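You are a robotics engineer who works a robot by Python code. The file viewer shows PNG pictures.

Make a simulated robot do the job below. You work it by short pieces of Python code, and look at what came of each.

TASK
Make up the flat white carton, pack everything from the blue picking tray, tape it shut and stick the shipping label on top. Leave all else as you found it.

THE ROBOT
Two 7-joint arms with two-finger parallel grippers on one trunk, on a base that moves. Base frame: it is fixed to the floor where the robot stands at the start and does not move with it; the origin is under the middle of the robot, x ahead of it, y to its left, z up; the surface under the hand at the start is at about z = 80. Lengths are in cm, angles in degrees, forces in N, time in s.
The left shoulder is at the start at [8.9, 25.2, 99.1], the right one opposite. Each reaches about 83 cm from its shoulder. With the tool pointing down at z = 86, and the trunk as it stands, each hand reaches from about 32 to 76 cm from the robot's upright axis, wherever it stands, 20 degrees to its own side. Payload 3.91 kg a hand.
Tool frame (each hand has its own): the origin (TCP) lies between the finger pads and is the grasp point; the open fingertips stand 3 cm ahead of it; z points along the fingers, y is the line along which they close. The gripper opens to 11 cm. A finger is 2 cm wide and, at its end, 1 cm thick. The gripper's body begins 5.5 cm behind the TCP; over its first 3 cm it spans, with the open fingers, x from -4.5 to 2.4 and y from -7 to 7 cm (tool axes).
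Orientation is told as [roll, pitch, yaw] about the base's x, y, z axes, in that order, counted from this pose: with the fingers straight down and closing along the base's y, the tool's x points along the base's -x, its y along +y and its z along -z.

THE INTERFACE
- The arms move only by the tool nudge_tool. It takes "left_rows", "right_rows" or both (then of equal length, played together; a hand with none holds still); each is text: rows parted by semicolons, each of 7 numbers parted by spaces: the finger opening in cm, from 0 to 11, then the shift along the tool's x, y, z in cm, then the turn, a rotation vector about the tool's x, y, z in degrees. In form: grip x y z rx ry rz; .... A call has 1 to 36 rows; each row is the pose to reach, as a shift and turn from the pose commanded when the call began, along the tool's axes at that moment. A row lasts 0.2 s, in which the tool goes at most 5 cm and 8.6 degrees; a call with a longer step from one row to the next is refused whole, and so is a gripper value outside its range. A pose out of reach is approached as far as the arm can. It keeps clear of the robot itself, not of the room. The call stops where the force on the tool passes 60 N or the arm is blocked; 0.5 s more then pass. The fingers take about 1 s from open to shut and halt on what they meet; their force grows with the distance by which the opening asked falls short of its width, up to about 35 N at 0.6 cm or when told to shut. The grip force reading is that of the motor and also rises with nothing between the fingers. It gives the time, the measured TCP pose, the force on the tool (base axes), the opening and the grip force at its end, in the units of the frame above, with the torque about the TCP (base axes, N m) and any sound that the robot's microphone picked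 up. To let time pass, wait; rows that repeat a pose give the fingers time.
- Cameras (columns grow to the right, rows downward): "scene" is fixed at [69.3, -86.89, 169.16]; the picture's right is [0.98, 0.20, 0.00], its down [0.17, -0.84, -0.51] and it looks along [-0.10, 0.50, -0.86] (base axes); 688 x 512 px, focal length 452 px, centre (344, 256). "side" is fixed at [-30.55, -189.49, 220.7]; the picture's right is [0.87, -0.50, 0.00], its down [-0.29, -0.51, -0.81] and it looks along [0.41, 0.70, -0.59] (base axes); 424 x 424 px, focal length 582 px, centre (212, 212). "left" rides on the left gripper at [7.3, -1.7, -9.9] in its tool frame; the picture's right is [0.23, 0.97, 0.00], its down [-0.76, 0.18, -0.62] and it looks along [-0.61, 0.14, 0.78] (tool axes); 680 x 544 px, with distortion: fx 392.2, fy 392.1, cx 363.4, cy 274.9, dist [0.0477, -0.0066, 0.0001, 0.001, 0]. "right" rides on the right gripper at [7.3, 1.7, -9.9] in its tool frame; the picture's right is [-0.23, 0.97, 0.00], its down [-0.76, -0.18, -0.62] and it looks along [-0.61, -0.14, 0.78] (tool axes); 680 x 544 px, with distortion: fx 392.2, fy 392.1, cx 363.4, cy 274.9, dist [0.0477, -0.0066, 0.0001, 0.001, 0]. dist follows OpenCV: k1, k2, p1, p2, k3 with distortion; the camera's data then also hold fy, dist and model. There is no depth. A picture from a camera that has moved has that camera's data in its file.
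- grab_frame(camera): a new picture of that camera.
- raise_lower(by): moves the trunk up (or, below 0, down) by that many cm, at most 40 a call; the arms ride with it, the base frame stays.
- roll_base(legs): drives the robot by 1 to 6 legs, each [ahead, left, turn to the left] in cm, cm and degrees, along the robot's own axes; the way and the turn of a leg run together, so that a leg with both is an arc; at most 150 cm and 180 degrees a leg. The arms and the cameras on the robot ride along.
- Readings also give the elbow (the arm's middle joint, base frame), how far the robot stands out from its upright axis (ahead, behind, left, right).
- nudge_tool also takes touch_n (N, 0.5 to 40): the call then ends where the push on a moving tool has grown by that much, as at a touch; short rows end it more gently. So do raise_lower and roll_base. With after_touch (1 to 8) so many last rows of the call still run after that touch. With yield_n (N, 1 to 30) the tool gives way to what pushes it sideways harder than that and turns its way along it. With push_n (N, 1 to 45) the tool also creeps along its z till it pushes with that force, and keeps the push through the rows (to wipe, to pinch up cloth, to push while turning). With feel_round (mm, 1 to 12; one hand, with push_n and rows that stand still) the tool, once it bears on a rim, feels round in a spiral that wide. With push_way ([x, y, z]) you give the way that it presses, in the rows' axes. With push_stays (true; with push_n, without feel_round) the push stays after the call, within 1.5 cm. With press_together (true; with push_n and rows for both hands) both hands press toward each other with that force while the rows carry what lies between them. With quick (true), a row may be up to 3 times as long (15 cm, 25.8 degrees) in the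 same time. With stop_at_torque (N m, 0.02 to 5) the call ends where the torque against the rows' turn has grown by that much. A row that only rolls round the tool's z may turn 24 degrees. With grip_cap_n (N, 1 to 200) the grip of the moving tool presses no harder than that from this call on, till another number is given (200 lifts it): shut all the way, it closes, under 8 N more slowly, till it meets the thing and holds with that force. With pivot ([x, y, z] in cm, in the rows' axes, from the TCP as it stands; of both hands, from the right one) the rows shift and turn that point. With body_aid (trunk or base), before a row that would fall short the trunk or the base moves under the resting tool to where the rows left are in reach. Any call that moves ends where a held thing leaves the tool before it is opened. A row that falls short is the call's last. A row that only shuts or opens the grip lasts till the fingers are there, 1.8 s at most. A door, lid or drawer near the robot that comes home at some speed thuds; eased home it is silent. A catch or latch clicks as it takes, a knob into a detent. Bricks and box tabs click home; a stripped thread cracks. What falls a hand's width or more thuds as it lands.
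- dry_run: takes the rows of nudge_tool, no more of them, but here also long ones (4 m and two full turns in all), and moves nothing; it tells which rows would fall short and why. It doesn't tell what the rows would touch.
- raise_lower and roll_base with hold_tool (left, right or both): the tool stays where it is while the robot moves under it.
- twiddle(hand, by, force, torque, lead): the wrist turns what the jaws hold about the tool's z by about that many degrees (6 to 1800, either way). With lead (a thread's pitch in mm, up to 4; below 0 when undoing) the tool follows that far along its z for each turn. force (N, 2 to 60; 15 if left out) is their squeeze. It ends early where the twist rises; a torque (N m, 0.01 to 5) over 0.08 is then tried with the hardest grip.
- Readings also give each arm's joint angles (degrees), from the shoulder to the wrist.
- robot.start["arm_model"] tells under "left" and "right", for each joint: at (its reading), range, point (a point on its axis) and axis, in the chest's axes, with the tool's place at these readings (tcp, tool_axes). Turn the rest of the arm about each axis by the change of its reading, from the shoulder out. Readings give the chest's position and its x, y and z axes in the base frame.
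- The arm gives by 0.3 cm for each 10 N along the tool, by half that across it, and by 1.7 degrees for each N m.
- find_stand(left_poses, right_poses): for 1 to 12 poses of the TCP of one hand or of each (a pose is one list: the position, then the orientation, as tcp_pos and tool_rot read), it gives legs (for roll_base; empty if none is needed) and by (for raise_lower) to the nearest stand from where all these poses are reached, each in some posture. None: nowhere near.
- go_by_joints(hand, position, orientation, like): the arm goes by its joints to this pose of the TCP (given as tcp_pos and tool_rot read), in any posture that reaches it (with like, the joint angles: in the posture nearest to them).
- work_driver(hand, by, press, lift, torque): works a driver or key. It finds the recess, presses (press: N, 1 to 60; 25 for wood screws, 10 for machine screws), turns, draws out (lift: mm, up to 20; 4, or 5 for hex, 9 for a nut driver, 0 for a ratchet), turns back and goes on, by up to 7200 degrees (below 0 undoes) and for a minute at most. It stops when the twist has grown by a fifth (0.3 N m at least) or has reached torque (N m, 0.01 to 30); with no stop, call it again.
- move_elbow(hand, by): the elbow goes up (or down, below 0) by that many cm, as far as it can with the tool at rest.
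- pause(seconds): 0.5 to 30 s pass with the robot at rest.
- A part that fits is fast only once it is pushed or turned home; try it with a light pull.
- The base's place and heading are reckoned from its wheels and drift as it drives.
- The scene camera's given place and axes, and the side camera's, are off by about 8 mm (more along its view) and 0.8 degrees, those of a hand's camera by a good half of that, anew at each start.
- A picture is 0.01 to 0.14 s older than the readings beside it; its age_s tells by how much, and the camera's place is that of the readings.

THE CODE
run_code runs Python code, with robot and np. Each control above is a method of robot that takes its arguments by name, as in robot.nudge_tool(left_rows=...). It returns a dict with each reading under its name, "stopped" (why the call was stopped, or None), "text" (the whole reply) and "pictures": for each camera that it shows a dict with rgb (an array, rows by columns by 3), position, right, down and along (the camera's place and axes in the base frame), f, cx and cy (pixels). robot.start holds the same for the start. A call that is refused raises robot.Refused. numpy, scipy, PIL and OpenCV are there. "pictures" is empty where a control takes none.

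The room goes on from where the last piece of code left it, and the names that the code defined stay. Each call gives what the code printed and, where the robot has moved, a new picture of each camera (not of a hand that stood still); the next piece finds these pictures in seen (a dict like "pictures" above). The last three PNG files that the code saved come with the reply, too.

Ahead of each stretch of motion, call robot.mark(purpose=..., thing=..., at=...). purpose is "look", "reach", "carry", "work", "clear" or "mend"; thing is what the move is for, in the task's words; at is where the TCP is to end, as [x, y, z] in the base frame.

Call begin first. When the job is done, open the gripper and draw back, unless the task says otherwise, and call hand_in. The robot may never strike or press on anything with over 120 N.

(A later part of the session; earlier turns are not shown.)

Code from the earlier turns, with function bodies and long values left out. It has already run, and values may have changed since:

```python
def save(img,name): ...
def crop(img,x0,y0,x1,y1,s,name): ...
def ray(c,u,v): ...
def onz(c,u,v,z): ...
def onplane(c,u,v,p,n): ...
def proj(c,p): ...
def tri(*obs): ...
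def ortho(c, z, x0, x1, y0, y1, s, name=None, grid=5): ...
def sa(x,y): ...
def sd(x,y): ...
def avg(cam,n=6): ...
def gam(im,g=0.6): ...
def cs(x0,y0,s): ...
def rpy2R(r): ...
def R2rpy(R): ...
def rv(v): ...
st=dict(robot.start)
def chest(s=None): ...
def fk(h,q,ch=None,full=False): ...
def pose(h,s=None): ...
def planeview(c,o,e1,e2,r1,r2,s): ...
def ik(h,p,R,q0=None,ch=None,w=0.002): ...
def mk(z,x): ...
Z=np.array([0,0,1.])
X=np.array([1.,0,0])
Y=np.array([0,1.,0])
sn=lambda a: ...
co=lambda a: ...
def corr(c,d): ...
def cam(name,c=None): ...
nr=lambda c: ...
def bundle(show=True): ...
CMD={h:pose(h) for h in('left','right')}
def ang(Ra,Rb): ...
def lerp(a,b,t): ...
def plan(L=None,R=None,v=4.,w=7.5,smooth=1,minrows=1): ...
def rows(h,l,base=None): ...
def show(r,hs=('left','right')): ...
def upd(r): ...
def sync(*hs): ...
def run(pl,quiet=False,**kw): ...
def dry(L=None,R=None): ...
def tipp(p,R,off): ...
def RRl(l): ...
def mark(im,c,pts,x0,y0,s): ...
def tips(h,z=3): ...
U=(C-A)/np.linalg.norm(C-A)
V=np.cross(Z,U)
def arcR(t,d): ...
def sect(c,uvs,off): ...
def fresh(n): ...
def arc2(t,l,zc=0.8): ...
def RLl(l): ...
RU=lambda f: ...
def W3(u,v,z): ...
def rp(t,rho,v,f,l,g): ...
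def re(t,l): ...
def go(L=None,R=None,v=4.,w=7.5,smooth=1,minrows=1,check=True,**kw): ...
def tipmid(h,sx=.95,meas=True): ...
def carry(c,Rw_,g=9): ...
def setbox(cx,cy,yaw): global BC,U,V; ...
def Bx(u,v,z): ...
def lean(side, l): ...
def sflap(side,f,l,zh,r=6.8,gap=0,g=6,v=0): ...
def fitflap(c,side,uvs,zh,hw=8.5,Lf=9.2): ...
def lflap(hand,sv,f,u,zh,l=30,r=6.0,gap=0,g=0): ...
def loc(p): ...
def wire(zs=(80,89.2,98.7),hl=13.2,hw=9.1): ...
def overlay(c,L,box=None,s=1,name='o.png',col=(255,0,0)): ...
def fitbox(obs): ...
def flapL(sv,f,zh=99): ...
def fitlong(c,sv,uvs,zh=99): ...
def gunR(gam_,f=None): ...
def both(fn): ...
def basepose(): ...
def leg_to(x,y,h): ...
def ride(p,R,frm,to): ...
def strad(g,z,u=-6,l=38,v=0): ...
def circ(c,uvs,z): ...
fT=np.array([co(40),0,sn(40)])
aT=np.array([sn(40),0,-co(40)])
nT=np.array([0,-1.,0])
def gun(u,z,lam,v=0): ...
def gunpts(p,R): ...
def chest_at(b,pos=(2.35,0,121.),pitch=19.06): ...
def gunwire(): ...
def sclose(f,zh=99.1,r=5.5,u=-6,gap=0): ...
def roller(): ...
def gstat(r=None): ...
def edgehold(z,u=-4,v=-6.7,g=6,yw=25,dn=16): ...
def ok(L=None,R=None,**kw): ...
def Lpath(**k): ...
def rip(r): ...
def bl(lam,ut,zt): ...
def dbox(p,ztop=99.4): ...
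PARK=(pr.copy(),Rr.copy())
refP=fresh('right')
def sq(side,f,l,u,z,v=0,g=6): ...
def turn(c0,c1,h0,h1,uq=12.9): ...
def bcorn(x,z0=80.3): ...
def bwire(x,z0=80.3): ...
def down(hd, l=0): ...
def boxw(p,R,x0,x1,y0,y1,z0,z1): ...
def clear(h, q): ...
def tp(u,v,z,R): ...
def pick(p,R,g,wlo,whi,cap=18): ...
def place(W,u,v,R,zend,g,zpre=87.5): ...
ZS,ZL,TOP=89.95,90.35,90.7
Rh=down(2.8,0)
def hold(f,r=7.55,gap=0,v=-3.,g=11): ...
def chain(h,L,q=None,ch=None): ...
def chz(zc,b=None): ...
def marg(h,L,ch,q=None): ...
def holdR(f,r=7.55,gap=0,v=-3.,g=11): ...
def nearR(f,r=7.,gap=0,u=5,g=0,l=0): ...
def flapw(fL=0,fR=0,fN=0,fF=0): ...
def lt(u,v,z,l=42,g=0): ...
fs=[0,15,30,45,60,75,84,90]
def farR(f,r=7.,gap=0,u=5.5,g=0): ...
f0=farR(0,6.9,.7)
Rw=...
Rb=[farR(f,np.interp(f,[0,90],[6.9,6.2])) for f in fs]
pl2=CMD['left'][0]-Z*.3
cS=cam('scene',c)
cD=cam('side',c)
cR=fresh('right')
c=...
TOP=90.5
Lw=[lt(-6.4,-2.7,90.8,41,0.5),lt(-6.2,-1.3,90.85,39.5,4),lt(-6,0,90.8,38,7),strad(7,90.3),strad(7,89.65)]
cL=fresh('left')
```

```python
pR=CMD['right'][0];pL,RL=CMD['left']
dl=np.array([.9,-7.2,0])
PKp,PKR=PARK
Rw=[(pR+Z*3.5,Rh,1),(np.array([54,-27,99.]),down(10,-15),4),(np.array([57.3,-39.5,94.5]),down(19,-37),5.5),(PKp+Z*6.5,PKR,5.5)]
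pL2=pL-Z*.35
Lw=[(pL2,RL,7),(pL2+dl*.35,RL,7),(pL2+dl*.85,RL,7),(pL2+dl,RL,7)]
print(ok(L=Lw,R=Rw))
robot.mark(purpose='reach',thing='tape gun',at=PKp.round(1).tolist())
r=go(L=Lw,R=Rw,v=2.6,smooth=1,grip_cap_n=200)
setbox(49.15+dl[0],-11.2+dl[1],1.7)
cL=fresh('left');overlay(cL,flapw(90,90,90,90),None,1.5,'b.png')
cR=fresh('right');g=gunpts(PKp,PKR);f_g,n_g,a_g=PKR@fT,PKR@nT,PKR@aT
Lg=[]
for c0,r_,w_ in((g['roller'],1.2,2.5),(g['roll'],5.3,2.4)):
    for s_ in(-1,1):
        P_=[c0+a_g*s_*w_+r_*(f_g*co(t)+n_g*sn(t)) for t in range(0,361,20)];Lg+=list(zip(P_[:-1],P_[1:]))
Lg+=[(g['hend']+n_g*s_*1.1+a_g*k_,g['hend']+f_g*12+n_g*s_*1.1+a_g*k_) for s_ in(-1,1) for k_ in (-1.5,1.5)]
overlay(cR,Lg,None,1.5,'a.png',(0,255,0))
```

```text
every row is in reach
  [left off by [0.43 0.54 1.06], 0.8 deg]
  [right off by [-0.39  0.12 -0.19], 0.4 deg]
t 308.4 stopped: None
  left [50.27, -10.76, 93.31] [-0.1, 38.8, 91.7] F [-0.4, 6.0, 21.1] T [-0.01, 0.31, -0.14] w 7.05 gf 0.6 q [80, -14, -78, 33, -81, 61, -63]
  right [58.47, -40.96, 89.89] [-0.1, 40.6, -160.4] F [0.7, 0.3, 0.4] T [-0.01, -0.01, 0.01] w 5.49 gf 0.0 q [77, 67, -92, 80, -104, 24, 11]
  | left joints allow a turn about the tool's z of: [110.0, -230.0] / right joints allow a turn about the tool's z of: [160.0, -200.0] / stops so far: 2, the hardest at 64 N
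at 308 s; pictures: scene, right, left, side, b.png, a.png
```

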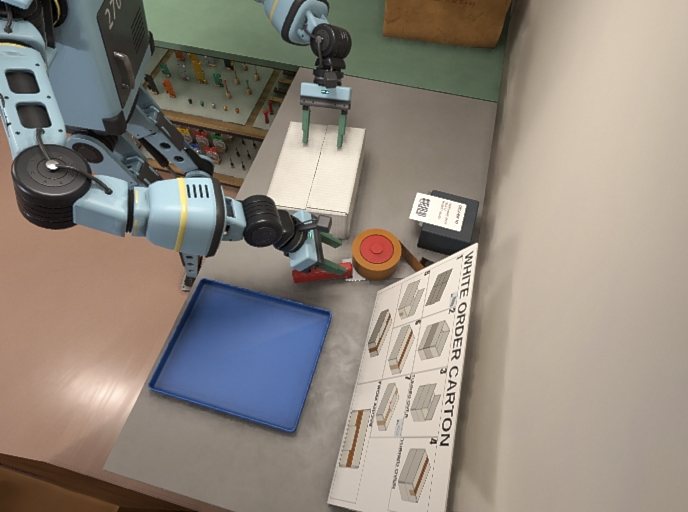

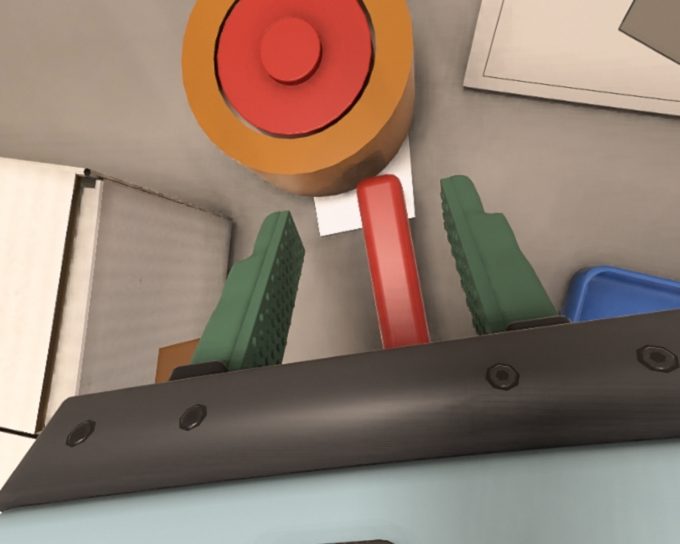

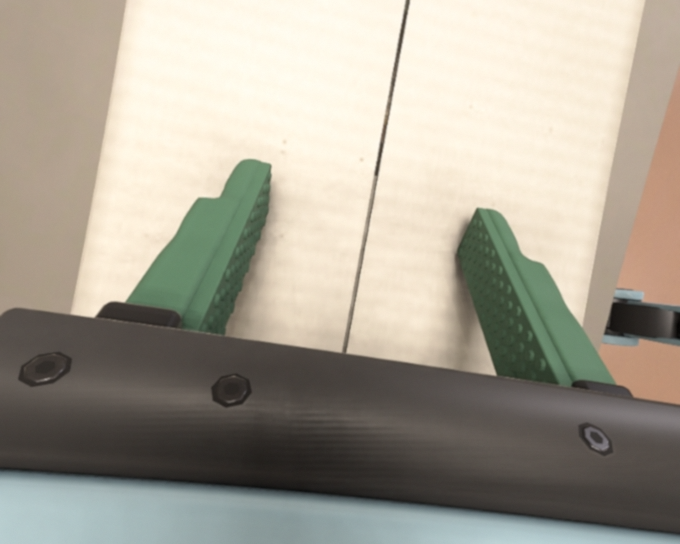

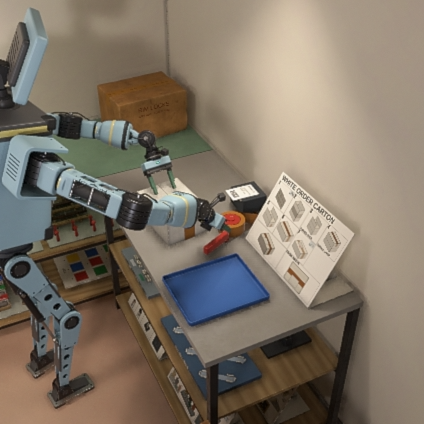

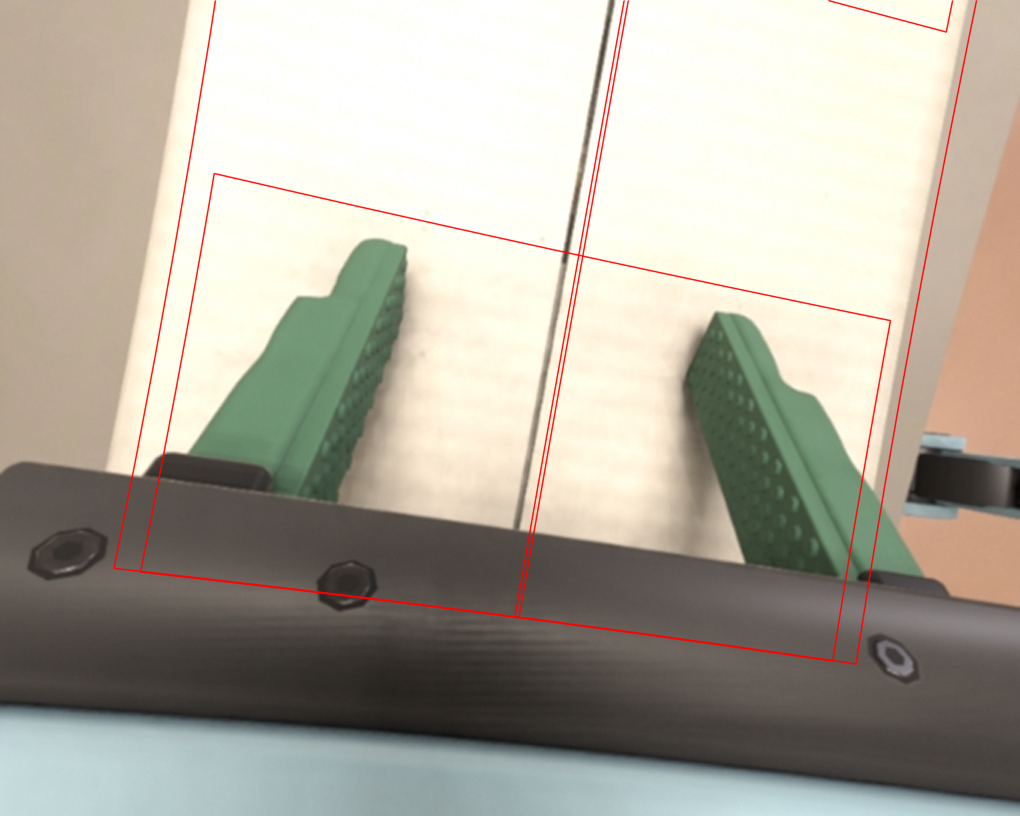

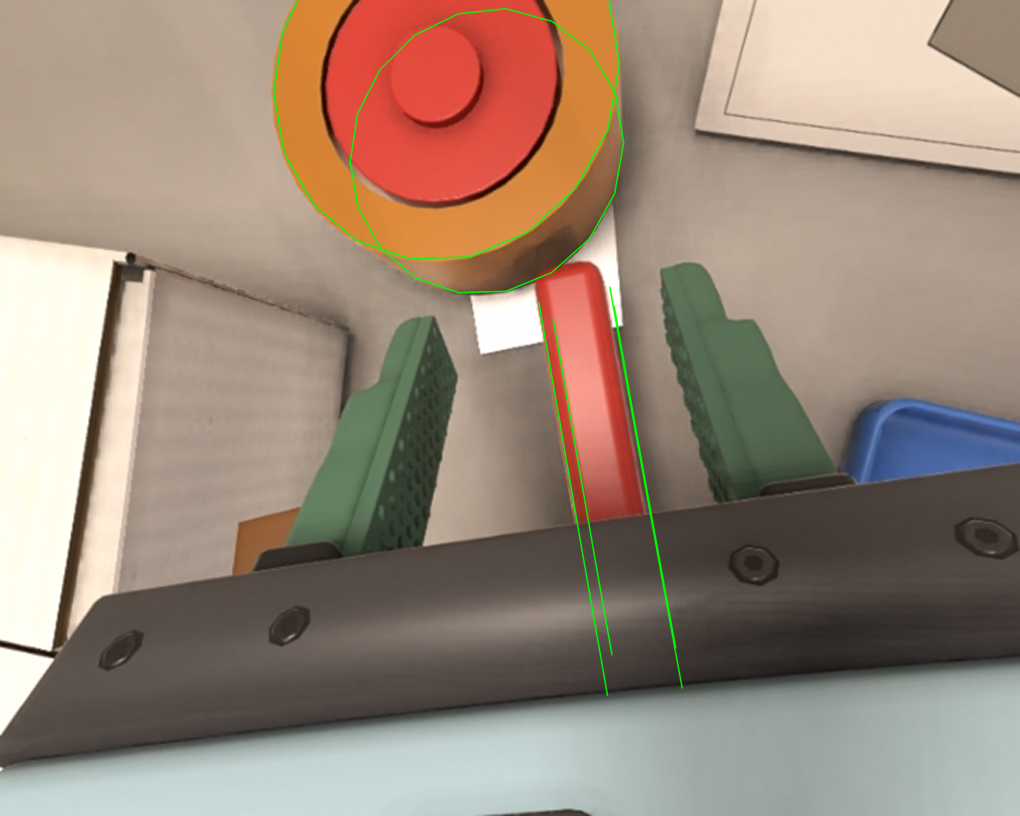

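```python
pm,Rm=pose('right');off=pm-CMD['right'][0];dR=CMD['right'][1]@Rm.T
print(off,ang(Rm,PKR))
pk=PKp-off;Rk=dR@PKR
r=go(R=[(pk+Z*2,Rk,5.5),(pk,Rk,5)],v=2.2)
print(pose('right')[0]-PKp,ang(pose('right')[1],PKR))
if not r['stopped'] and np.linalg.norm(st['right_force'])<4:
    r=run({'right':[(pk,Rk,0)]},grip_cap_n=200)
cR=fresh('right');overlay(cR,gunwire(),None,1.3,'a.png',(0,255,0))
c,_=avg('scene',8);cS=cam('scene',c)
setbox(50.33,-18.08,1.7)
overlay(cS,wire((80,TOP),13.2,9.1)+[(Bx(-13,0,TOP),Bx(13,0,TOP))],(250,100,390,250),6,'b.png')
print(type(refP), (refP.keys() if isinstance(refP,dict) else refP.shape))
```

```text
[-0.39  0.12 -0.19] 0.39754739799748007
  [right off by [-0.23  0.23 -0.14], 0.7 deg]
t 310.0 stopped: None
  right [59.02, -40.97, 83.63] [-0.1, 40.8, -160.0] F [-0.4, -0.1, 0.1] T [0.01, -0.01, 0.0] w 4.98 gf 0.0 q [70, 61, -92, 70, -98, 17, 3]
  | right joints allow a turn about the tool's z of: [170.0, -170.0] / stops so far: 2, the hardest at 64 N
[0.16 0.11 0.05] 0.4123105133079943
  [right off by [-0.22  0.23 -0.19], 0.6 deg]
t 310.8 stopped: None
  right [59.03, -40.97, 83.58] [0.2, 40.5, -160.0] F [-0.9, 0.3, -0.1] T [0.07, -0.09, 0.01] w 2.17 gf 34.8 q [71, 60, -92, 70, -97, 17, 3]
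  | right joints allow a turn about the tool's z of: [170.0, -170.0] / stops so far: 2, the hardest at 64 N
<class 'dict'> dict_keys(['position', 'right', 'down', 'along', 'f', 'cx', 'cy', 'fy', 'dist', 'model', 'age_s', 'rgb'])
at 311 s; pictures: scene, right, side, a.png, b.png
```

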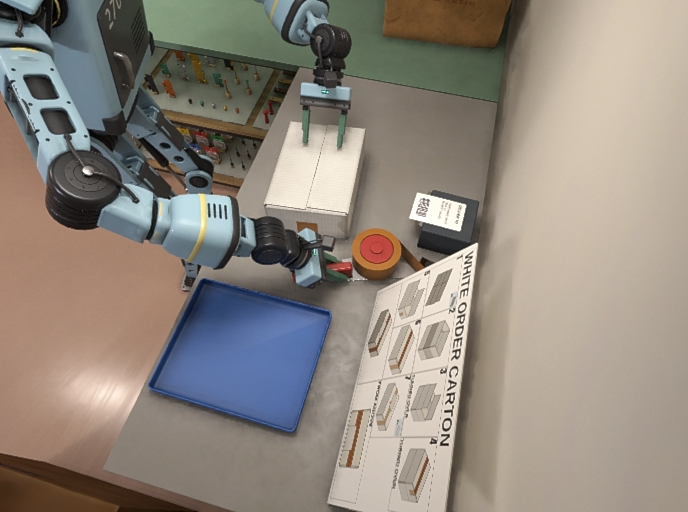

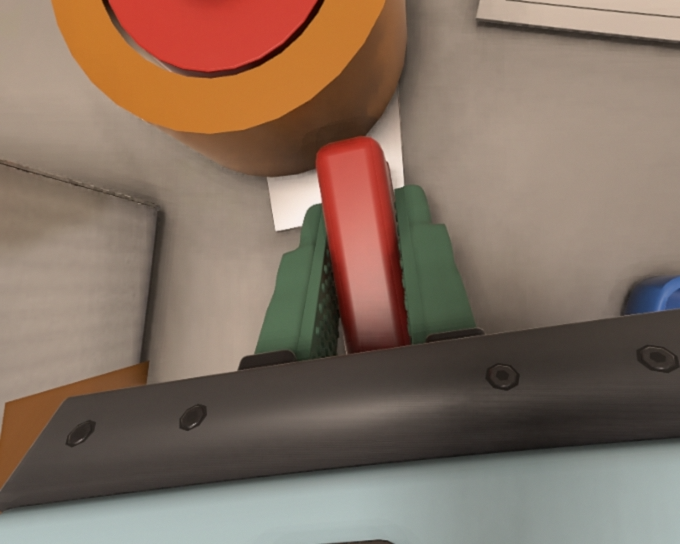

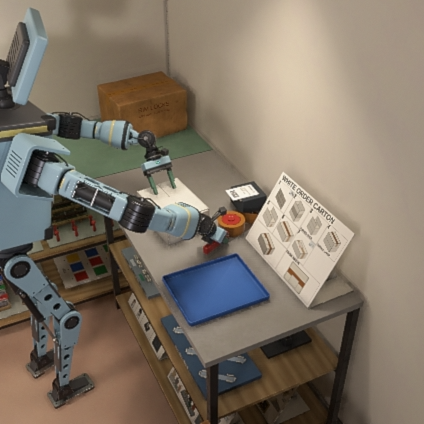

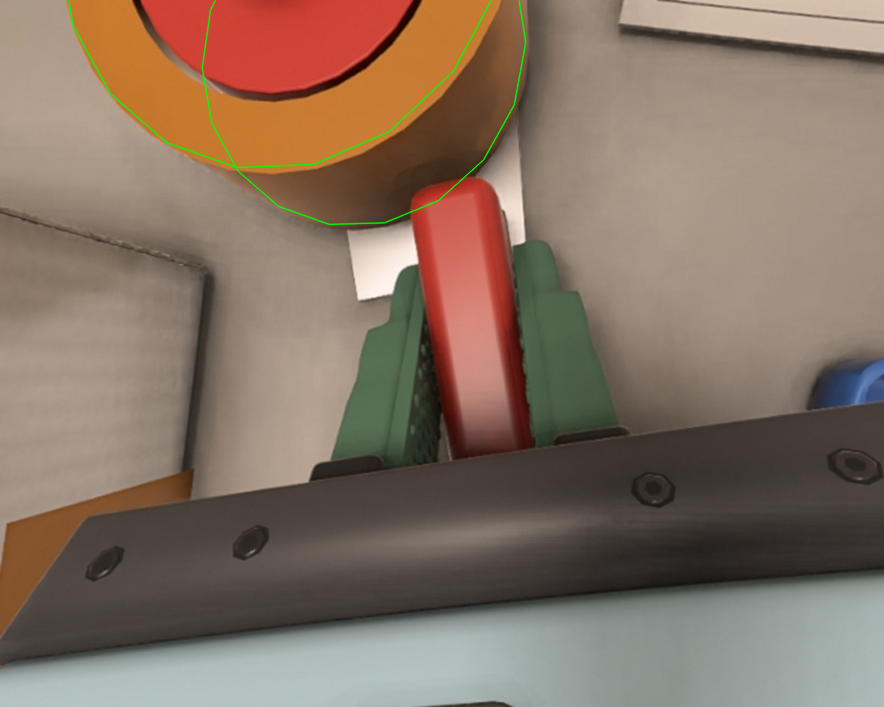

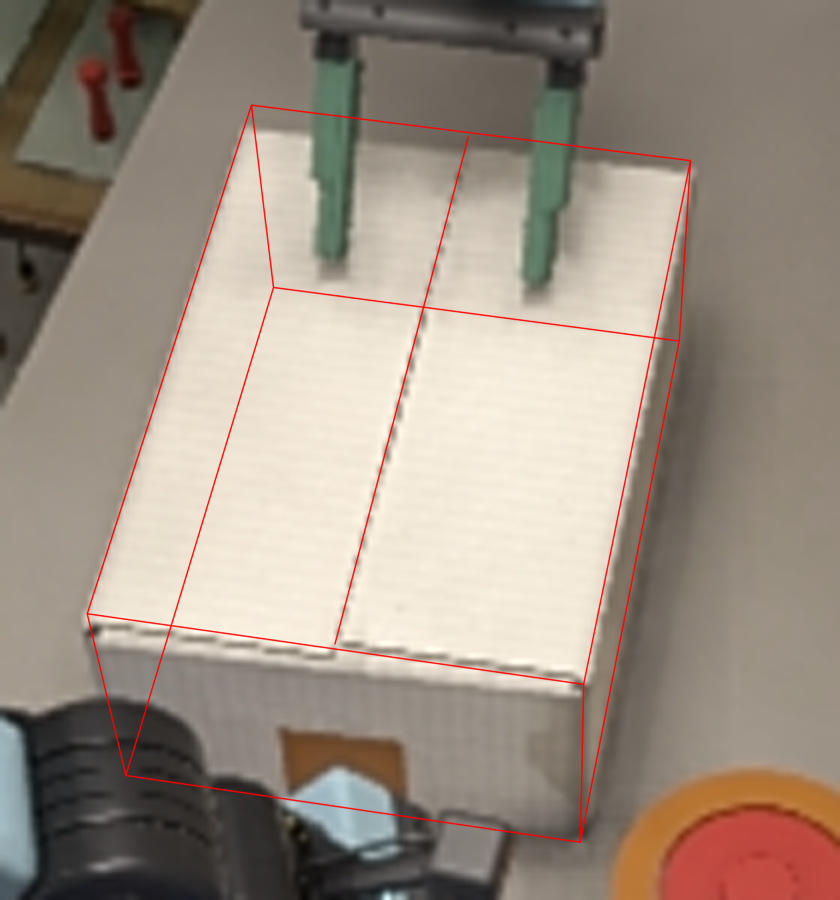

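```python
print('wall foot',[loc(onz(cR,*q,80.05)).round(2) for q in[(161,208),(152,290),(146,358)]])
T=cs(250,100,6)
print('scene top corners',[loc(onz(cS,*T(*q),90.45)).round(2) for q in[(250,127),(462,152),(694,170),(586,678),(338,648),(334,657),(92,626)]])
print('scene foot',[loc(onz(cS,*T(*q),80)).round(2) for q in[(582,838)]])
print('seam',[loc(onz(cL,*q,90.45)).round(2) for q in[(408,1),(345,352)]])
setbox(50.4,-18.3,1.6);TOP=90.45
def gsamp(p,R):
    g=gunpts(p,R);f,n,a=R@fT,R@nT,R@aT;P=[]
    for c0,r_,w_ in((g['roller'],1.5,2.9),(g['roll'],5.3,2.7)):
        P+=[c0+a*s*w_+r_*(f*co(t)+n*sn(t)) for s in(-1,1) for t in range(0,360,30)]
    P+=[g['blade']+a*s*2.7 for s in(-1,1)]+[g['hend']]
    return np.array(P)
def dbox(P,lo,hi): return np.linalg.norm(np.maximum(0,np.maximum(np.array(lo)-P,P-np.array(hi))),axis=1).min()
def gclear(pl):
    o=[]
    for p,R,g in pl:
        P=gsamp(p,R);Q=np.array([loc(x) for x in P])
        brd=np.min(np.maximum(P[:,1]+42,(69+(P[:,2]-80)*.5-P[:,0])*.85))
        o.append([P[:,2].min()-80,dbox(Q,(-13.3,-9.1,80),(13.3,9.1,TOP)),dbox(P,(73.5,-30.5,80),(90,-18.5,87.6)),brd])
    return np.array(o).round(1)
p0_,R0_=CMD['right']
g0=gun(16.3,TOP-4.6,-15)
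mid=lerp((p0_,R0_,0),g0,.5)
W=[(p0_+Z*5,R0_,0),(p0_+Z*13-X*1.5,lerp((p0_,R0_,0),g0,.06)[1],0),(mid[0]+Z*11,mid[1],0),gun(18,TOP+1,-15),g0]
pl=plan(R=W,v=3.5,smooth=2)['right'];print(gclear(pl).T);print(ok(R=W,v=3.5,smooth=2))
```

```text
wall foot [array([13.04,  9.4 , 80.05]), array([13.19,  5.76, 80.05]), array([13.4 ,  2.77, 80.05])]
scene top corners [array([-11.95,  -8.84,  90.45]), array([-12.06,  -0.06,  90.45]), array([-12.7 ,   9.35,  90.45]), array([12.91,  9.17, 90.45]), array([13.14,  0.18, 90.45]), array([13.56,  0.12, 90.45]), array([13.71, -8.76, 90.45])]
scene foot [array([13.03,  9.18, 80.  ])]
seam [array([ 2.34,  0.02, 90.45]), array([-10.47,   0.05,  90.45])]
[[ 3.5  6.7  9.4 11.3 12.2 12.4 12.4 12.5 12.5 12.5 12.5 12.6 12.6 12.6 12.6 12.5 12.6 12.6 12.  11.5 11.  10.6 10.1  9.1  7.2  4.4]
 [ 3.5  3.   2.2  1.6  2.1  2.2  2.   2.   2.   2.   2.1  2.3  2.8  2.9  3.3  3.9  2.9  2.2  1.6  1.   0.5  0.7  1.   1.8  2.1  1.6]
 [ 2.7  2.9  3.8  5.5  6.4  6.9  7.4  7.8  8.2  8.6  9.1  9.7 10.4 11.  11.8 12.6 13.5 14.5 15.4 16.4 17.4 18.3 19.2 19.8 19.9 20. ]
 [ 2.   3.   4.2  4.7  5.7  6.7  7.6  8.5  9.5 10.3 11.  11.9 12.9 13.7 13.6 13.2 13.4 13.6 14.  14.7 15.4 16.1 16.5 16.5 15.9 14.8]]
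every row is in reach
at 311 s; pictures: scene, side
```

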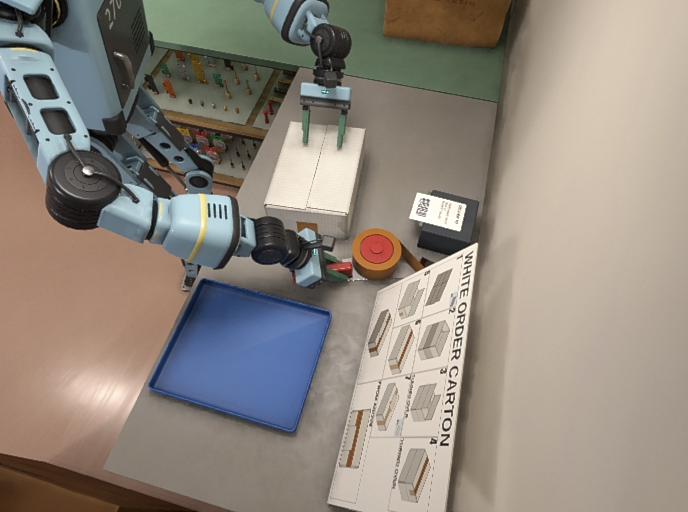

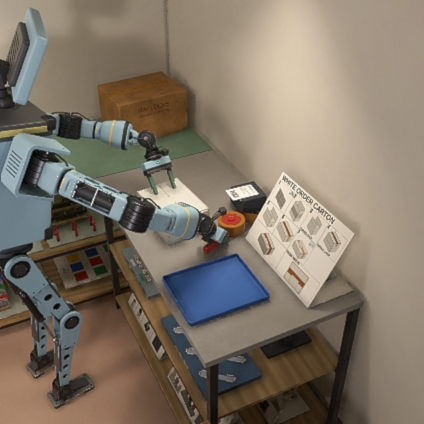

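```python
g0=gun(16.5,TOP-4.6,-15)
mid=lerp((p0_,R0_,0),g0,.5)
W=[(p0_+Z*5,R0_,0),(p0_+Z*14.5-Y*.5,lerp((p0_,R0_,0),g0,.05)[1],0),(mid[0]+Z*13-Y*3.5,mid[1],0),gun(20.5,TOP+1.5,-15),gun(17.5,TOP-3.5,-15),g0]
pl=plan(R=W,v=3.5,smooth=2)['right'];C=gclear(pl);print(C.T)
robot.mark(purpose='carry',thing='tape gun to the end of the top seam',at=g0[0].round(1).tolist())
if C[:-2,1].min()>1.9:
    r=go(R=W,v=3.5,smooth=2);gstat()
    cS=fresh('scene');overlay(cS,gunwire()+wire((80,TOP),13.2,9.1),(230,100,420,300),5,'b.png',(0,255,0))
    cR=fresh('right');overlay(cR,gunwire()+wire((80,TOP),13.2,9.1),None,1.3,'a.png',(0,255,0))
```

```text
[[ 3.6  6.9  9.8 12.2 13.6 14.1 14.2 14.3 14.3 14.3 14.4 14.5 14.6 14.6 14.5 14.3 14.1 14.1 13.7 13.  12.3 11.7 11.1 10.5  9.2  7.   4.4]
 [ 3.7  3.6  3.3  3.5  4.1  4.4  4.1  4.   4.1  4.1  4.5  5.1  5.6  6.1  6.7  6.1  5.   4.   3.2  2.7  2.6  2.4  3.   4.   4.2  3.4  1.8]
 [ 2.6  2.7  3.8  5.9  7.5  8.6  9.   9.4  9.7 10.  10.5 11.  11.6 12.2 12.7 13.2 13.8 14.6 15.4 16.3 17.2 18.2 19.2 20.1 20.4 20.2 20. ]
 [ 1.9  2.6  3.7  3.9  4.8  5.9  6.9  7.6  8.6  9.5 10.  10.3 10.4 10.7 11.3 12.  12.4 13.2 14.  14.8 15.4 16.  16.5 16.8 16.6 15.9 14.8]]
  [right off by [-0.35  0.19 -0.27], 0.7 deg]
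t 316.8 stopped: None
  right [49.97, -42.81, 104.49] [23.6, -47.7, -16.6] F [-0.6, 0.2, -4.0] T [-0.01, 0.03, -0.01] w 2.17 gf 34.6 q [84, 92, -88, 114, -127, 29, -120]
  | right joints allow a turn about the tool's z of: [290.0, -50.0] / stops so far: 2, the hardest at 64 N
  roller [16.09 -0.24 85.68] Fgun(u,v,z) [-0.22 -0.59  0.2 ] Fleft [-8.22 -0.47 20.3 ]
at 317 s; pictures: scene, right, side, b.png, a.png
```

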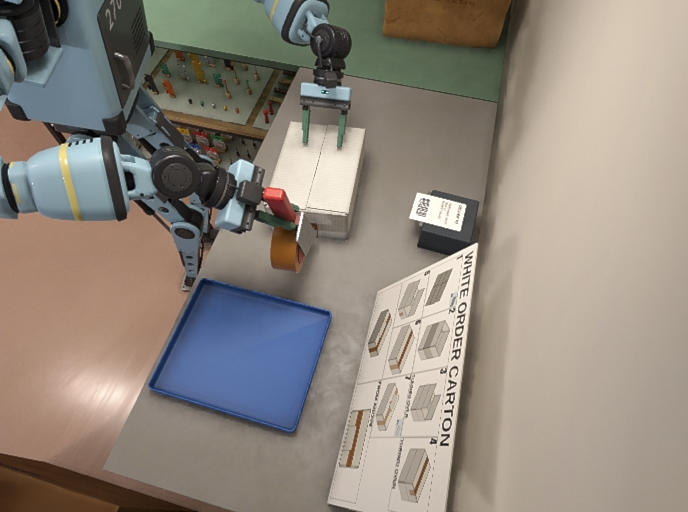

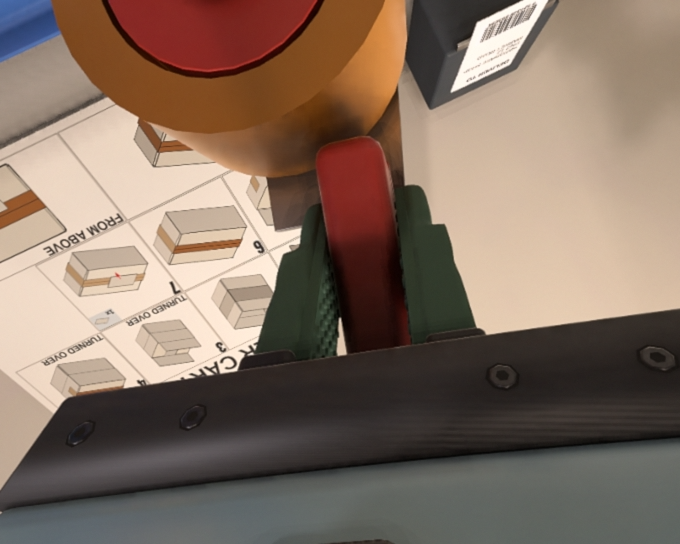

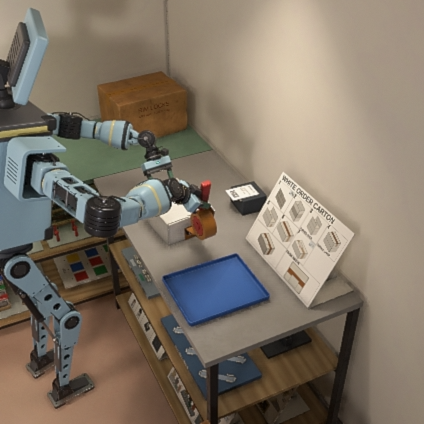

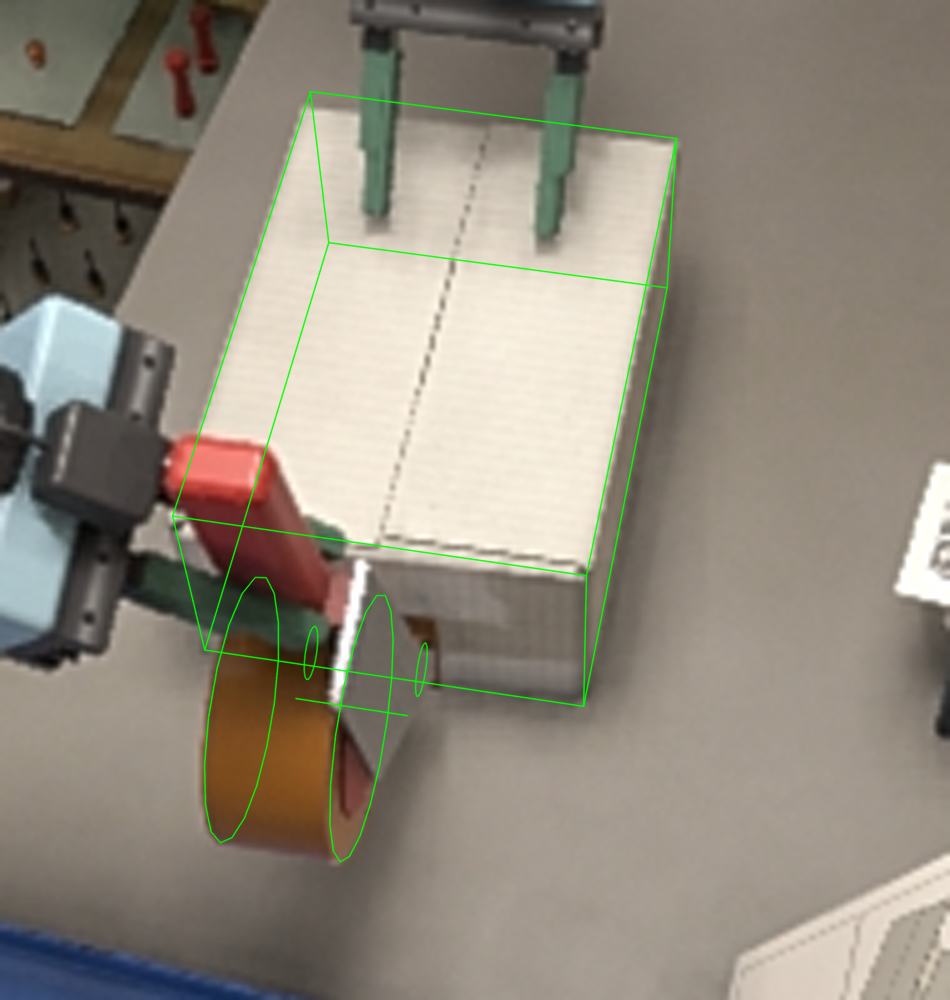

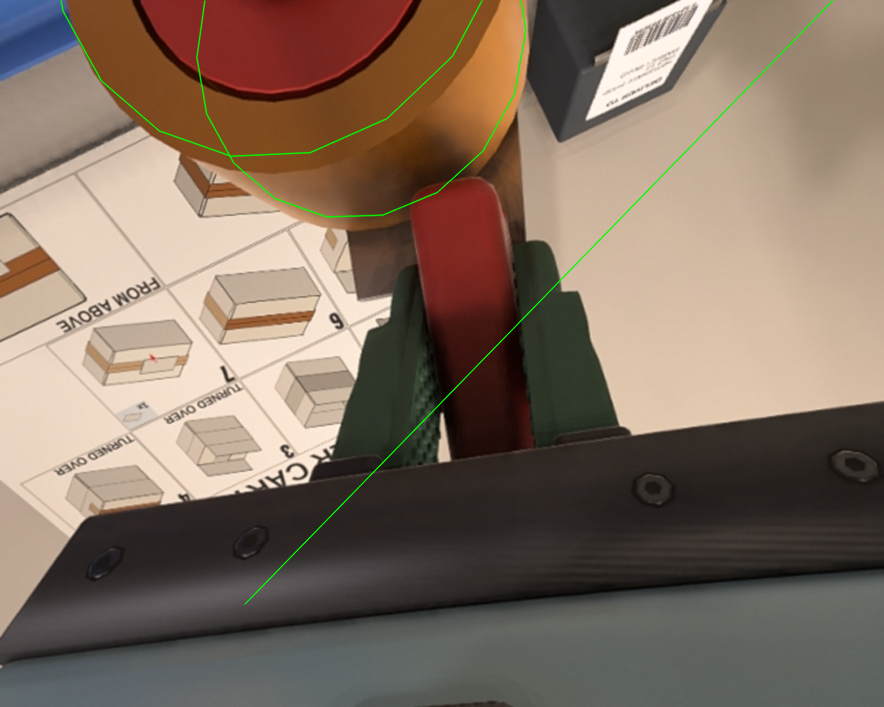

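```python
GV=.25
def G(u,z,lam): return gun(u,z,lam,GV)
def Bl(lam,ut,zt): return G(ut-2.76*sn(65-lam),zt-2.76*co(65-lam),lam)
robot.mark(purpose='work',thing='tape the top seam of the carton shut',at=G(-14,TOP-3.5,46)[0].round(1).tolist())
r=go(R=[G(15,TOP-4.6,-15),G(13.85,TOP-4.6,-15)],v=.7,smooth=0);gstat();print(rip(r))
```

```text
[right off by [-0.24 -0.3  -0.15], 2.0 deg]
t 318.1 stopped: None
  right [50.26, -40.65, 104.61] [20.2, -48.7, -14.3] F [0.0, -6.2, -3.7] T [-1.12, -0.03, 0.01] w 2.17 gf 34.9 q [84, 90, -87, 117, -134, 34, -114]
  | right joints allow a turn about the tool's z of: [280.0, -50.0] / heard: rip / stops so far: 2, the hardest at 64 N
  roller [14.76  0.24 85.46] Fgun(u,v,z) [ 6.2  -0.17  0.5 ] Fleft [-8.61 -0.36 20.8 ]
True
at 318 s; pictures: scene, right, side
```

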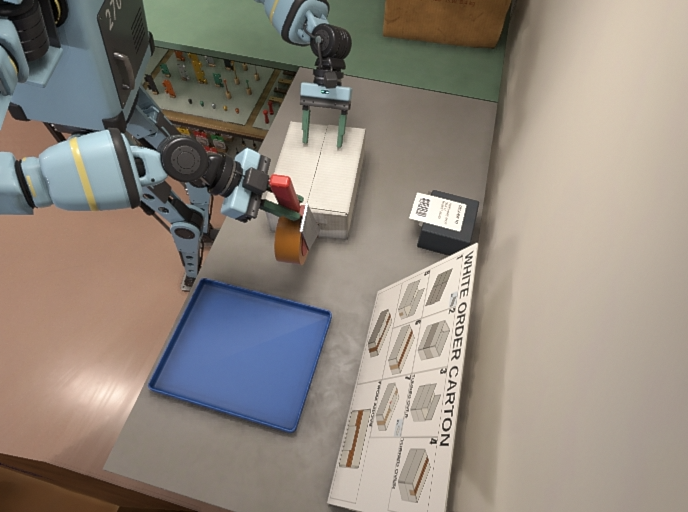

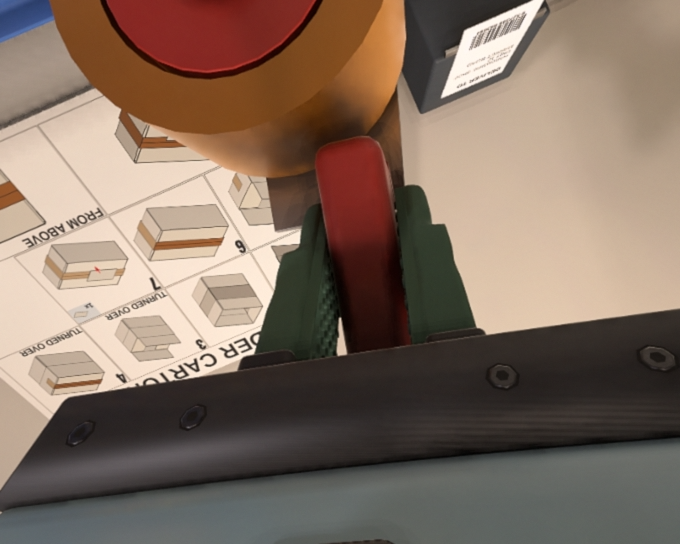

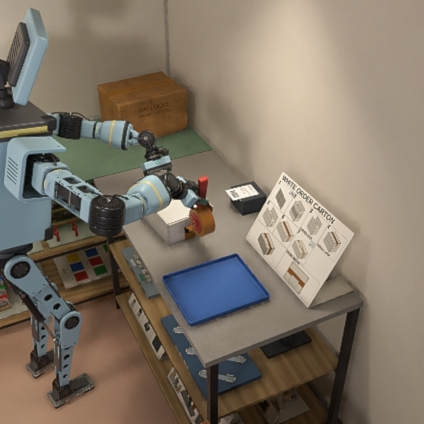

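```python
GV=.1
r=go(R=[G(13.8,TOP-2.5,-15),G(13.8,TOP-.45,-15)],v=1.0,smooth=0,quiet=True);gstat();print(rip(r),r['stopped'])
if not r['stopped'] and np.linalg.norm(st['right_force'])<16:
    r=go(R=[G(13.7,TOP+.35,-15),G(13.15,TOP+.85,-15),G(12.1,TOP+.85,-14)],v=.6,smooth=0);gstat();print(rip(r))
```

```text
[right off by [-0.35 -0.33 -0.26], 1.9 deg]
  roller [14.74 -0.17 89.49] Fgun(u,v,z) [ 5.08 -0.74  0.5 ] Fleft [-8.61 -0.06 20.3 ]
True None
  [right off by [-0.23 -0.73  0.23], 2.9 deg]
t 320.9 stopped: None
  right [50.06, -39.0, 110.58] [17.6, -49.6, -12.3] F [1.7, -9.2, 2.2] T [-1.49, -0.13, -0.06] w 2.26 gf 34.8 q [88, 90, -80, 121, -127, 45, -119]
  | right joints allow a turn about the tool's z of: [290.0, -50.0] / stops so far: 2, the hardest at 64 N
  roller [13.74  0.23 91.2 ] Fgun(u,v,z) [9.24 1.44 6.4 ] Fleft [-8.09  0.33 21.5 ]
False
at 321 s; pictures: scene, right, side
```

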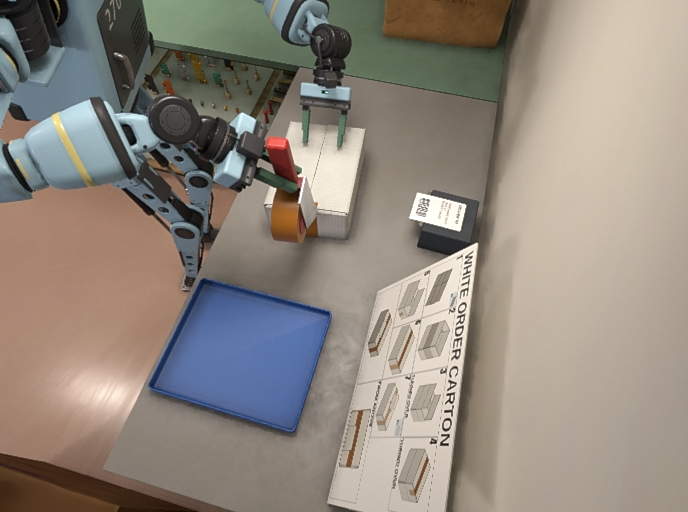

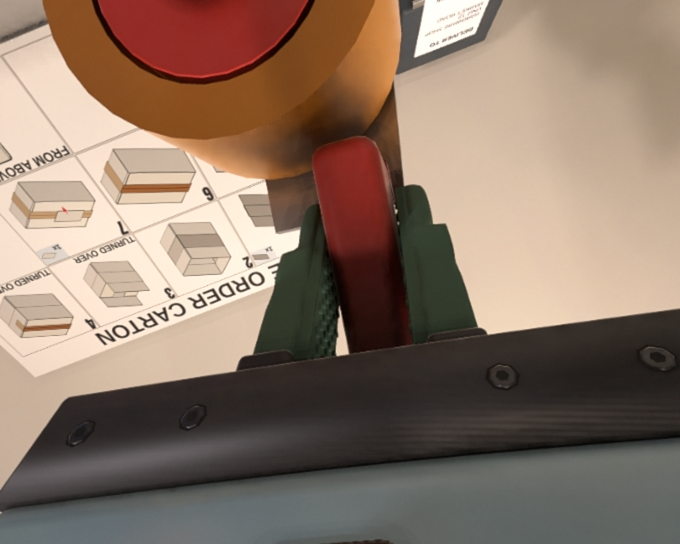

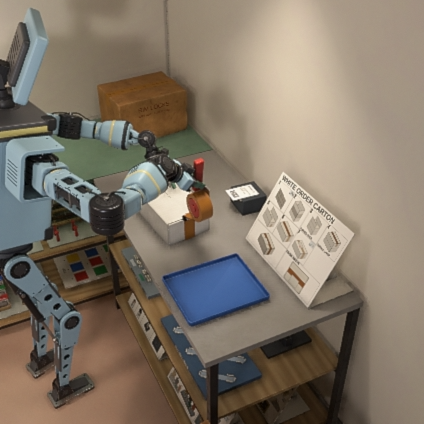

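```python
r=go(R=[G(12.5,TOP+1.2,-14),G(12.4,TOP+1.35,-14)],v=.4,smooth=0);gstat();print(rip(r))
```

```text
[right off by [-0.33 -0.02 -0.18], 0.5 deg]
t 321.8 stopped: None
  right [49.97, -38.59, 110.67] [21.6, -48.4, -15.0] F [0.1, 0.0, -4.2] T [0.0, 0.06, 0.0] w 2.19 gf 34.9 q [88, 90, -80, 121, -124, 43, -119]
  | right joints allow a turn about the tool's z of: [290.0, -50.0] / stops so far: 2, the hardest at 64 N
  roller [12.36 -0.05 91.65] Fgun(u,v,z) [0.  0.1 0. ] Fleft [-7.8   0.12 18.9 ]
False
at 322 s; pictures: scene, right, side
```

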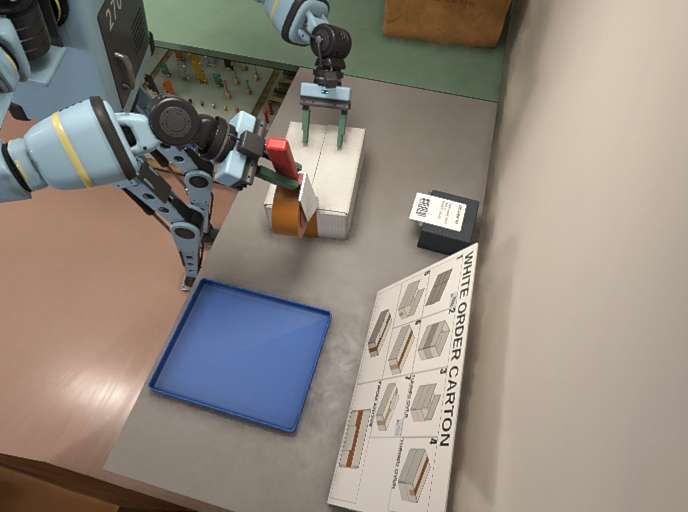

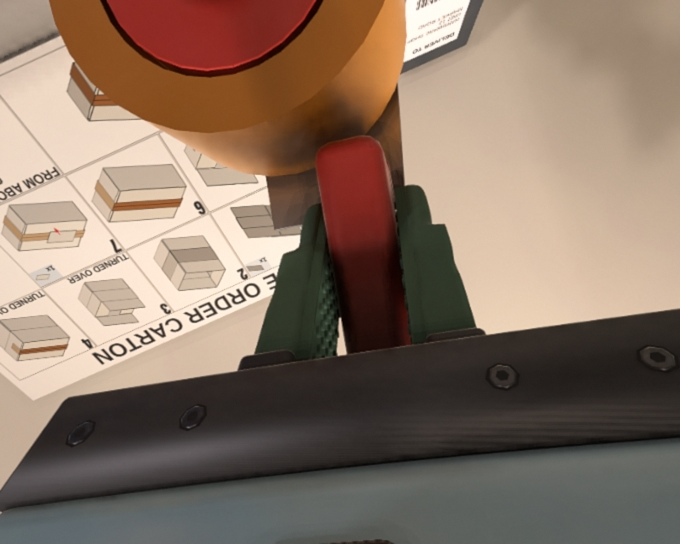

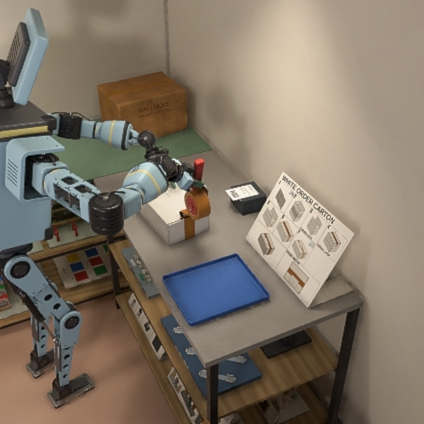

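```python
r=go(R=[G(12.3,TOP+.8,-14)],v=.35,smooth=0,quiet=True);gstat();print(rip(r))
Fz=st['right_force'][2]+4.2
dz=np.clip((Fz-8.5)*.04,-.25,.25);ZT=TOP+.8+dz;print(ZT-TOP)
r=go(R=[G(11.5,ZT,-13),G(8,ZT,-4)],v=1.0,w=3,smooth=0);gstat();print(rip(r))
```

```text
roller [11.84  0.05 91.36] Fgun(u,v,z) [0.62 0.88 6.8 ] Fleft [-6.18  0.87 18.7 ]
False
0.7319999999999993
  [right off by [-0.44 -0.05  0.15], 1.0 deg]
t 324.7 stopped: None
  right [49.64, -30.8, 111.45] [7.5, -50.3, -4.4] F [-0.5, -1.4, 5.5] T [0.35, 0.1, 0.0] w 2.19 gf 35.2 q [89, 78, -77, 127, -136, 64, -110]
  | right joints allow a turn about the tool's z of: [290.0, -60.0] / heard: rip / stops so far: 2, the hardest at 64 N
  roller [ 7.77 -0.13 91.4 ] Fgun(u,v,z) [ 1.39 -0.54  9.7 ] Fleft [-7.47  1.01 20.6 ]
True
at 325 s; pictures: scene, right, side
```

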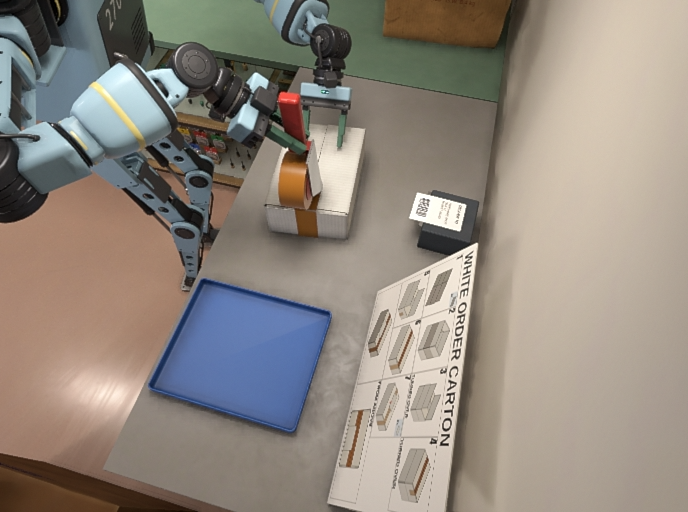

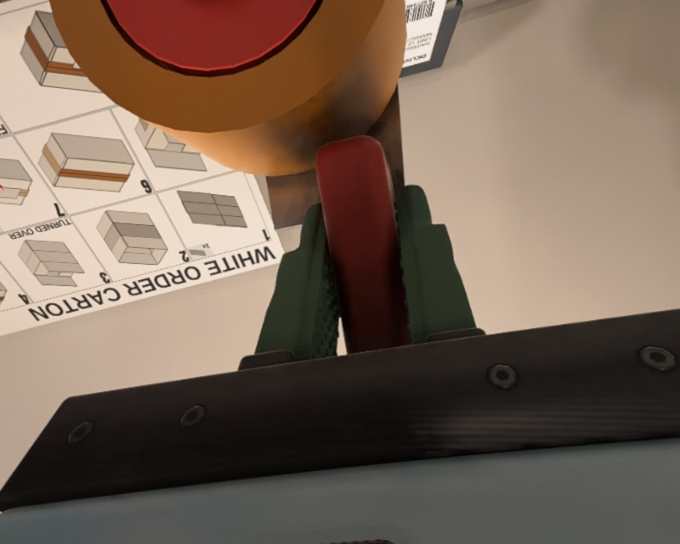

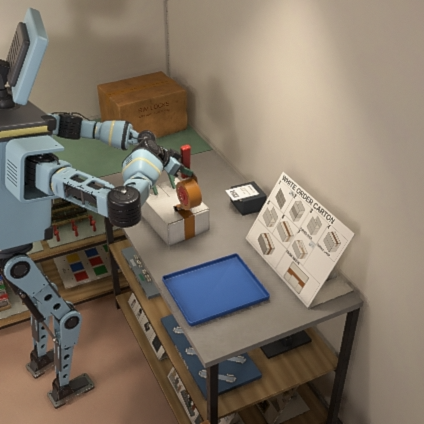

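```python
r=go(R=[G(3,ZT,12)],v=1.0,w=3,smooth=0);gstat();print(rip(r))
eh=edgehold(TOP-1.0,u=-2.5,v=-6.7,g=2.4,yw=52,dn=20)
pL,RL=CMD['left']
Lw=[(pL+Z*2.2-U*.5,RL,7),(pL+Z*4.5-U*1.5-V*3,lerp((pL,RL,0),eh,.3)[1],5),(eh[0]+Z*4-U*1.5,lerp((pL,RL,0),eh,.9)[1],2.4),(eh[0]+Z*1.8,eh[1],2.4),eh]
print(ok(L=Lw,v=2.5))
if not r['stopped'] and rip(r):
    r=go(L=Lw,v=2.5,smooth=1);gstat()
```

```text
[right off by [-0.48  0.22  0.37], 0.8 deg]
t 327.3 stopped: None
  right [49.3, -19.81, 112.12] [-18.9, -49.2, 15.8] F [-0.2, -1.4, 7.3] T [-0.24, 0.06, -0.02] w 2.19 gf 35.1 q [96, 53, -84, 126, -144, 93, -107]
  | right joints allow a turn about the tool's z of: [310.0, -90.0] / heard: rip / stops so far: 2, the hardest at 64 N
  roller [ 2.84 -0.11 91.57] Fgun(u,v,z) [ 1.39 -0.24 11.5 ] Fleft [-7.17  1.3  18.3 ]
True
every row is in reach
  [left off by [ 0.4  -0.08  0.99], 1.7 deg]
t 329.7 stopped: None
  left [42.44, -14.15, 92.36] [0.0, 71.7, 129.8] F [0.2, -0.1, 12.7] T [-0.26, -0.19, -0.02] w 2.44 gf 0.0 q [46, 3, -67, 85, -162, 26, 16]
  | left joints allow a turn about the tool's z of: [190.0, -60.0] / stops so far: 2, the hardest at 64 N
  roller [ 2.94  0.17 91.61] Fgun(u,v,z) [ 0.62  0.68 12.2 ] Fleft [ 0.11  0.2  12.7 ]
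at 330 s; pictures: scene, right, left, side
```

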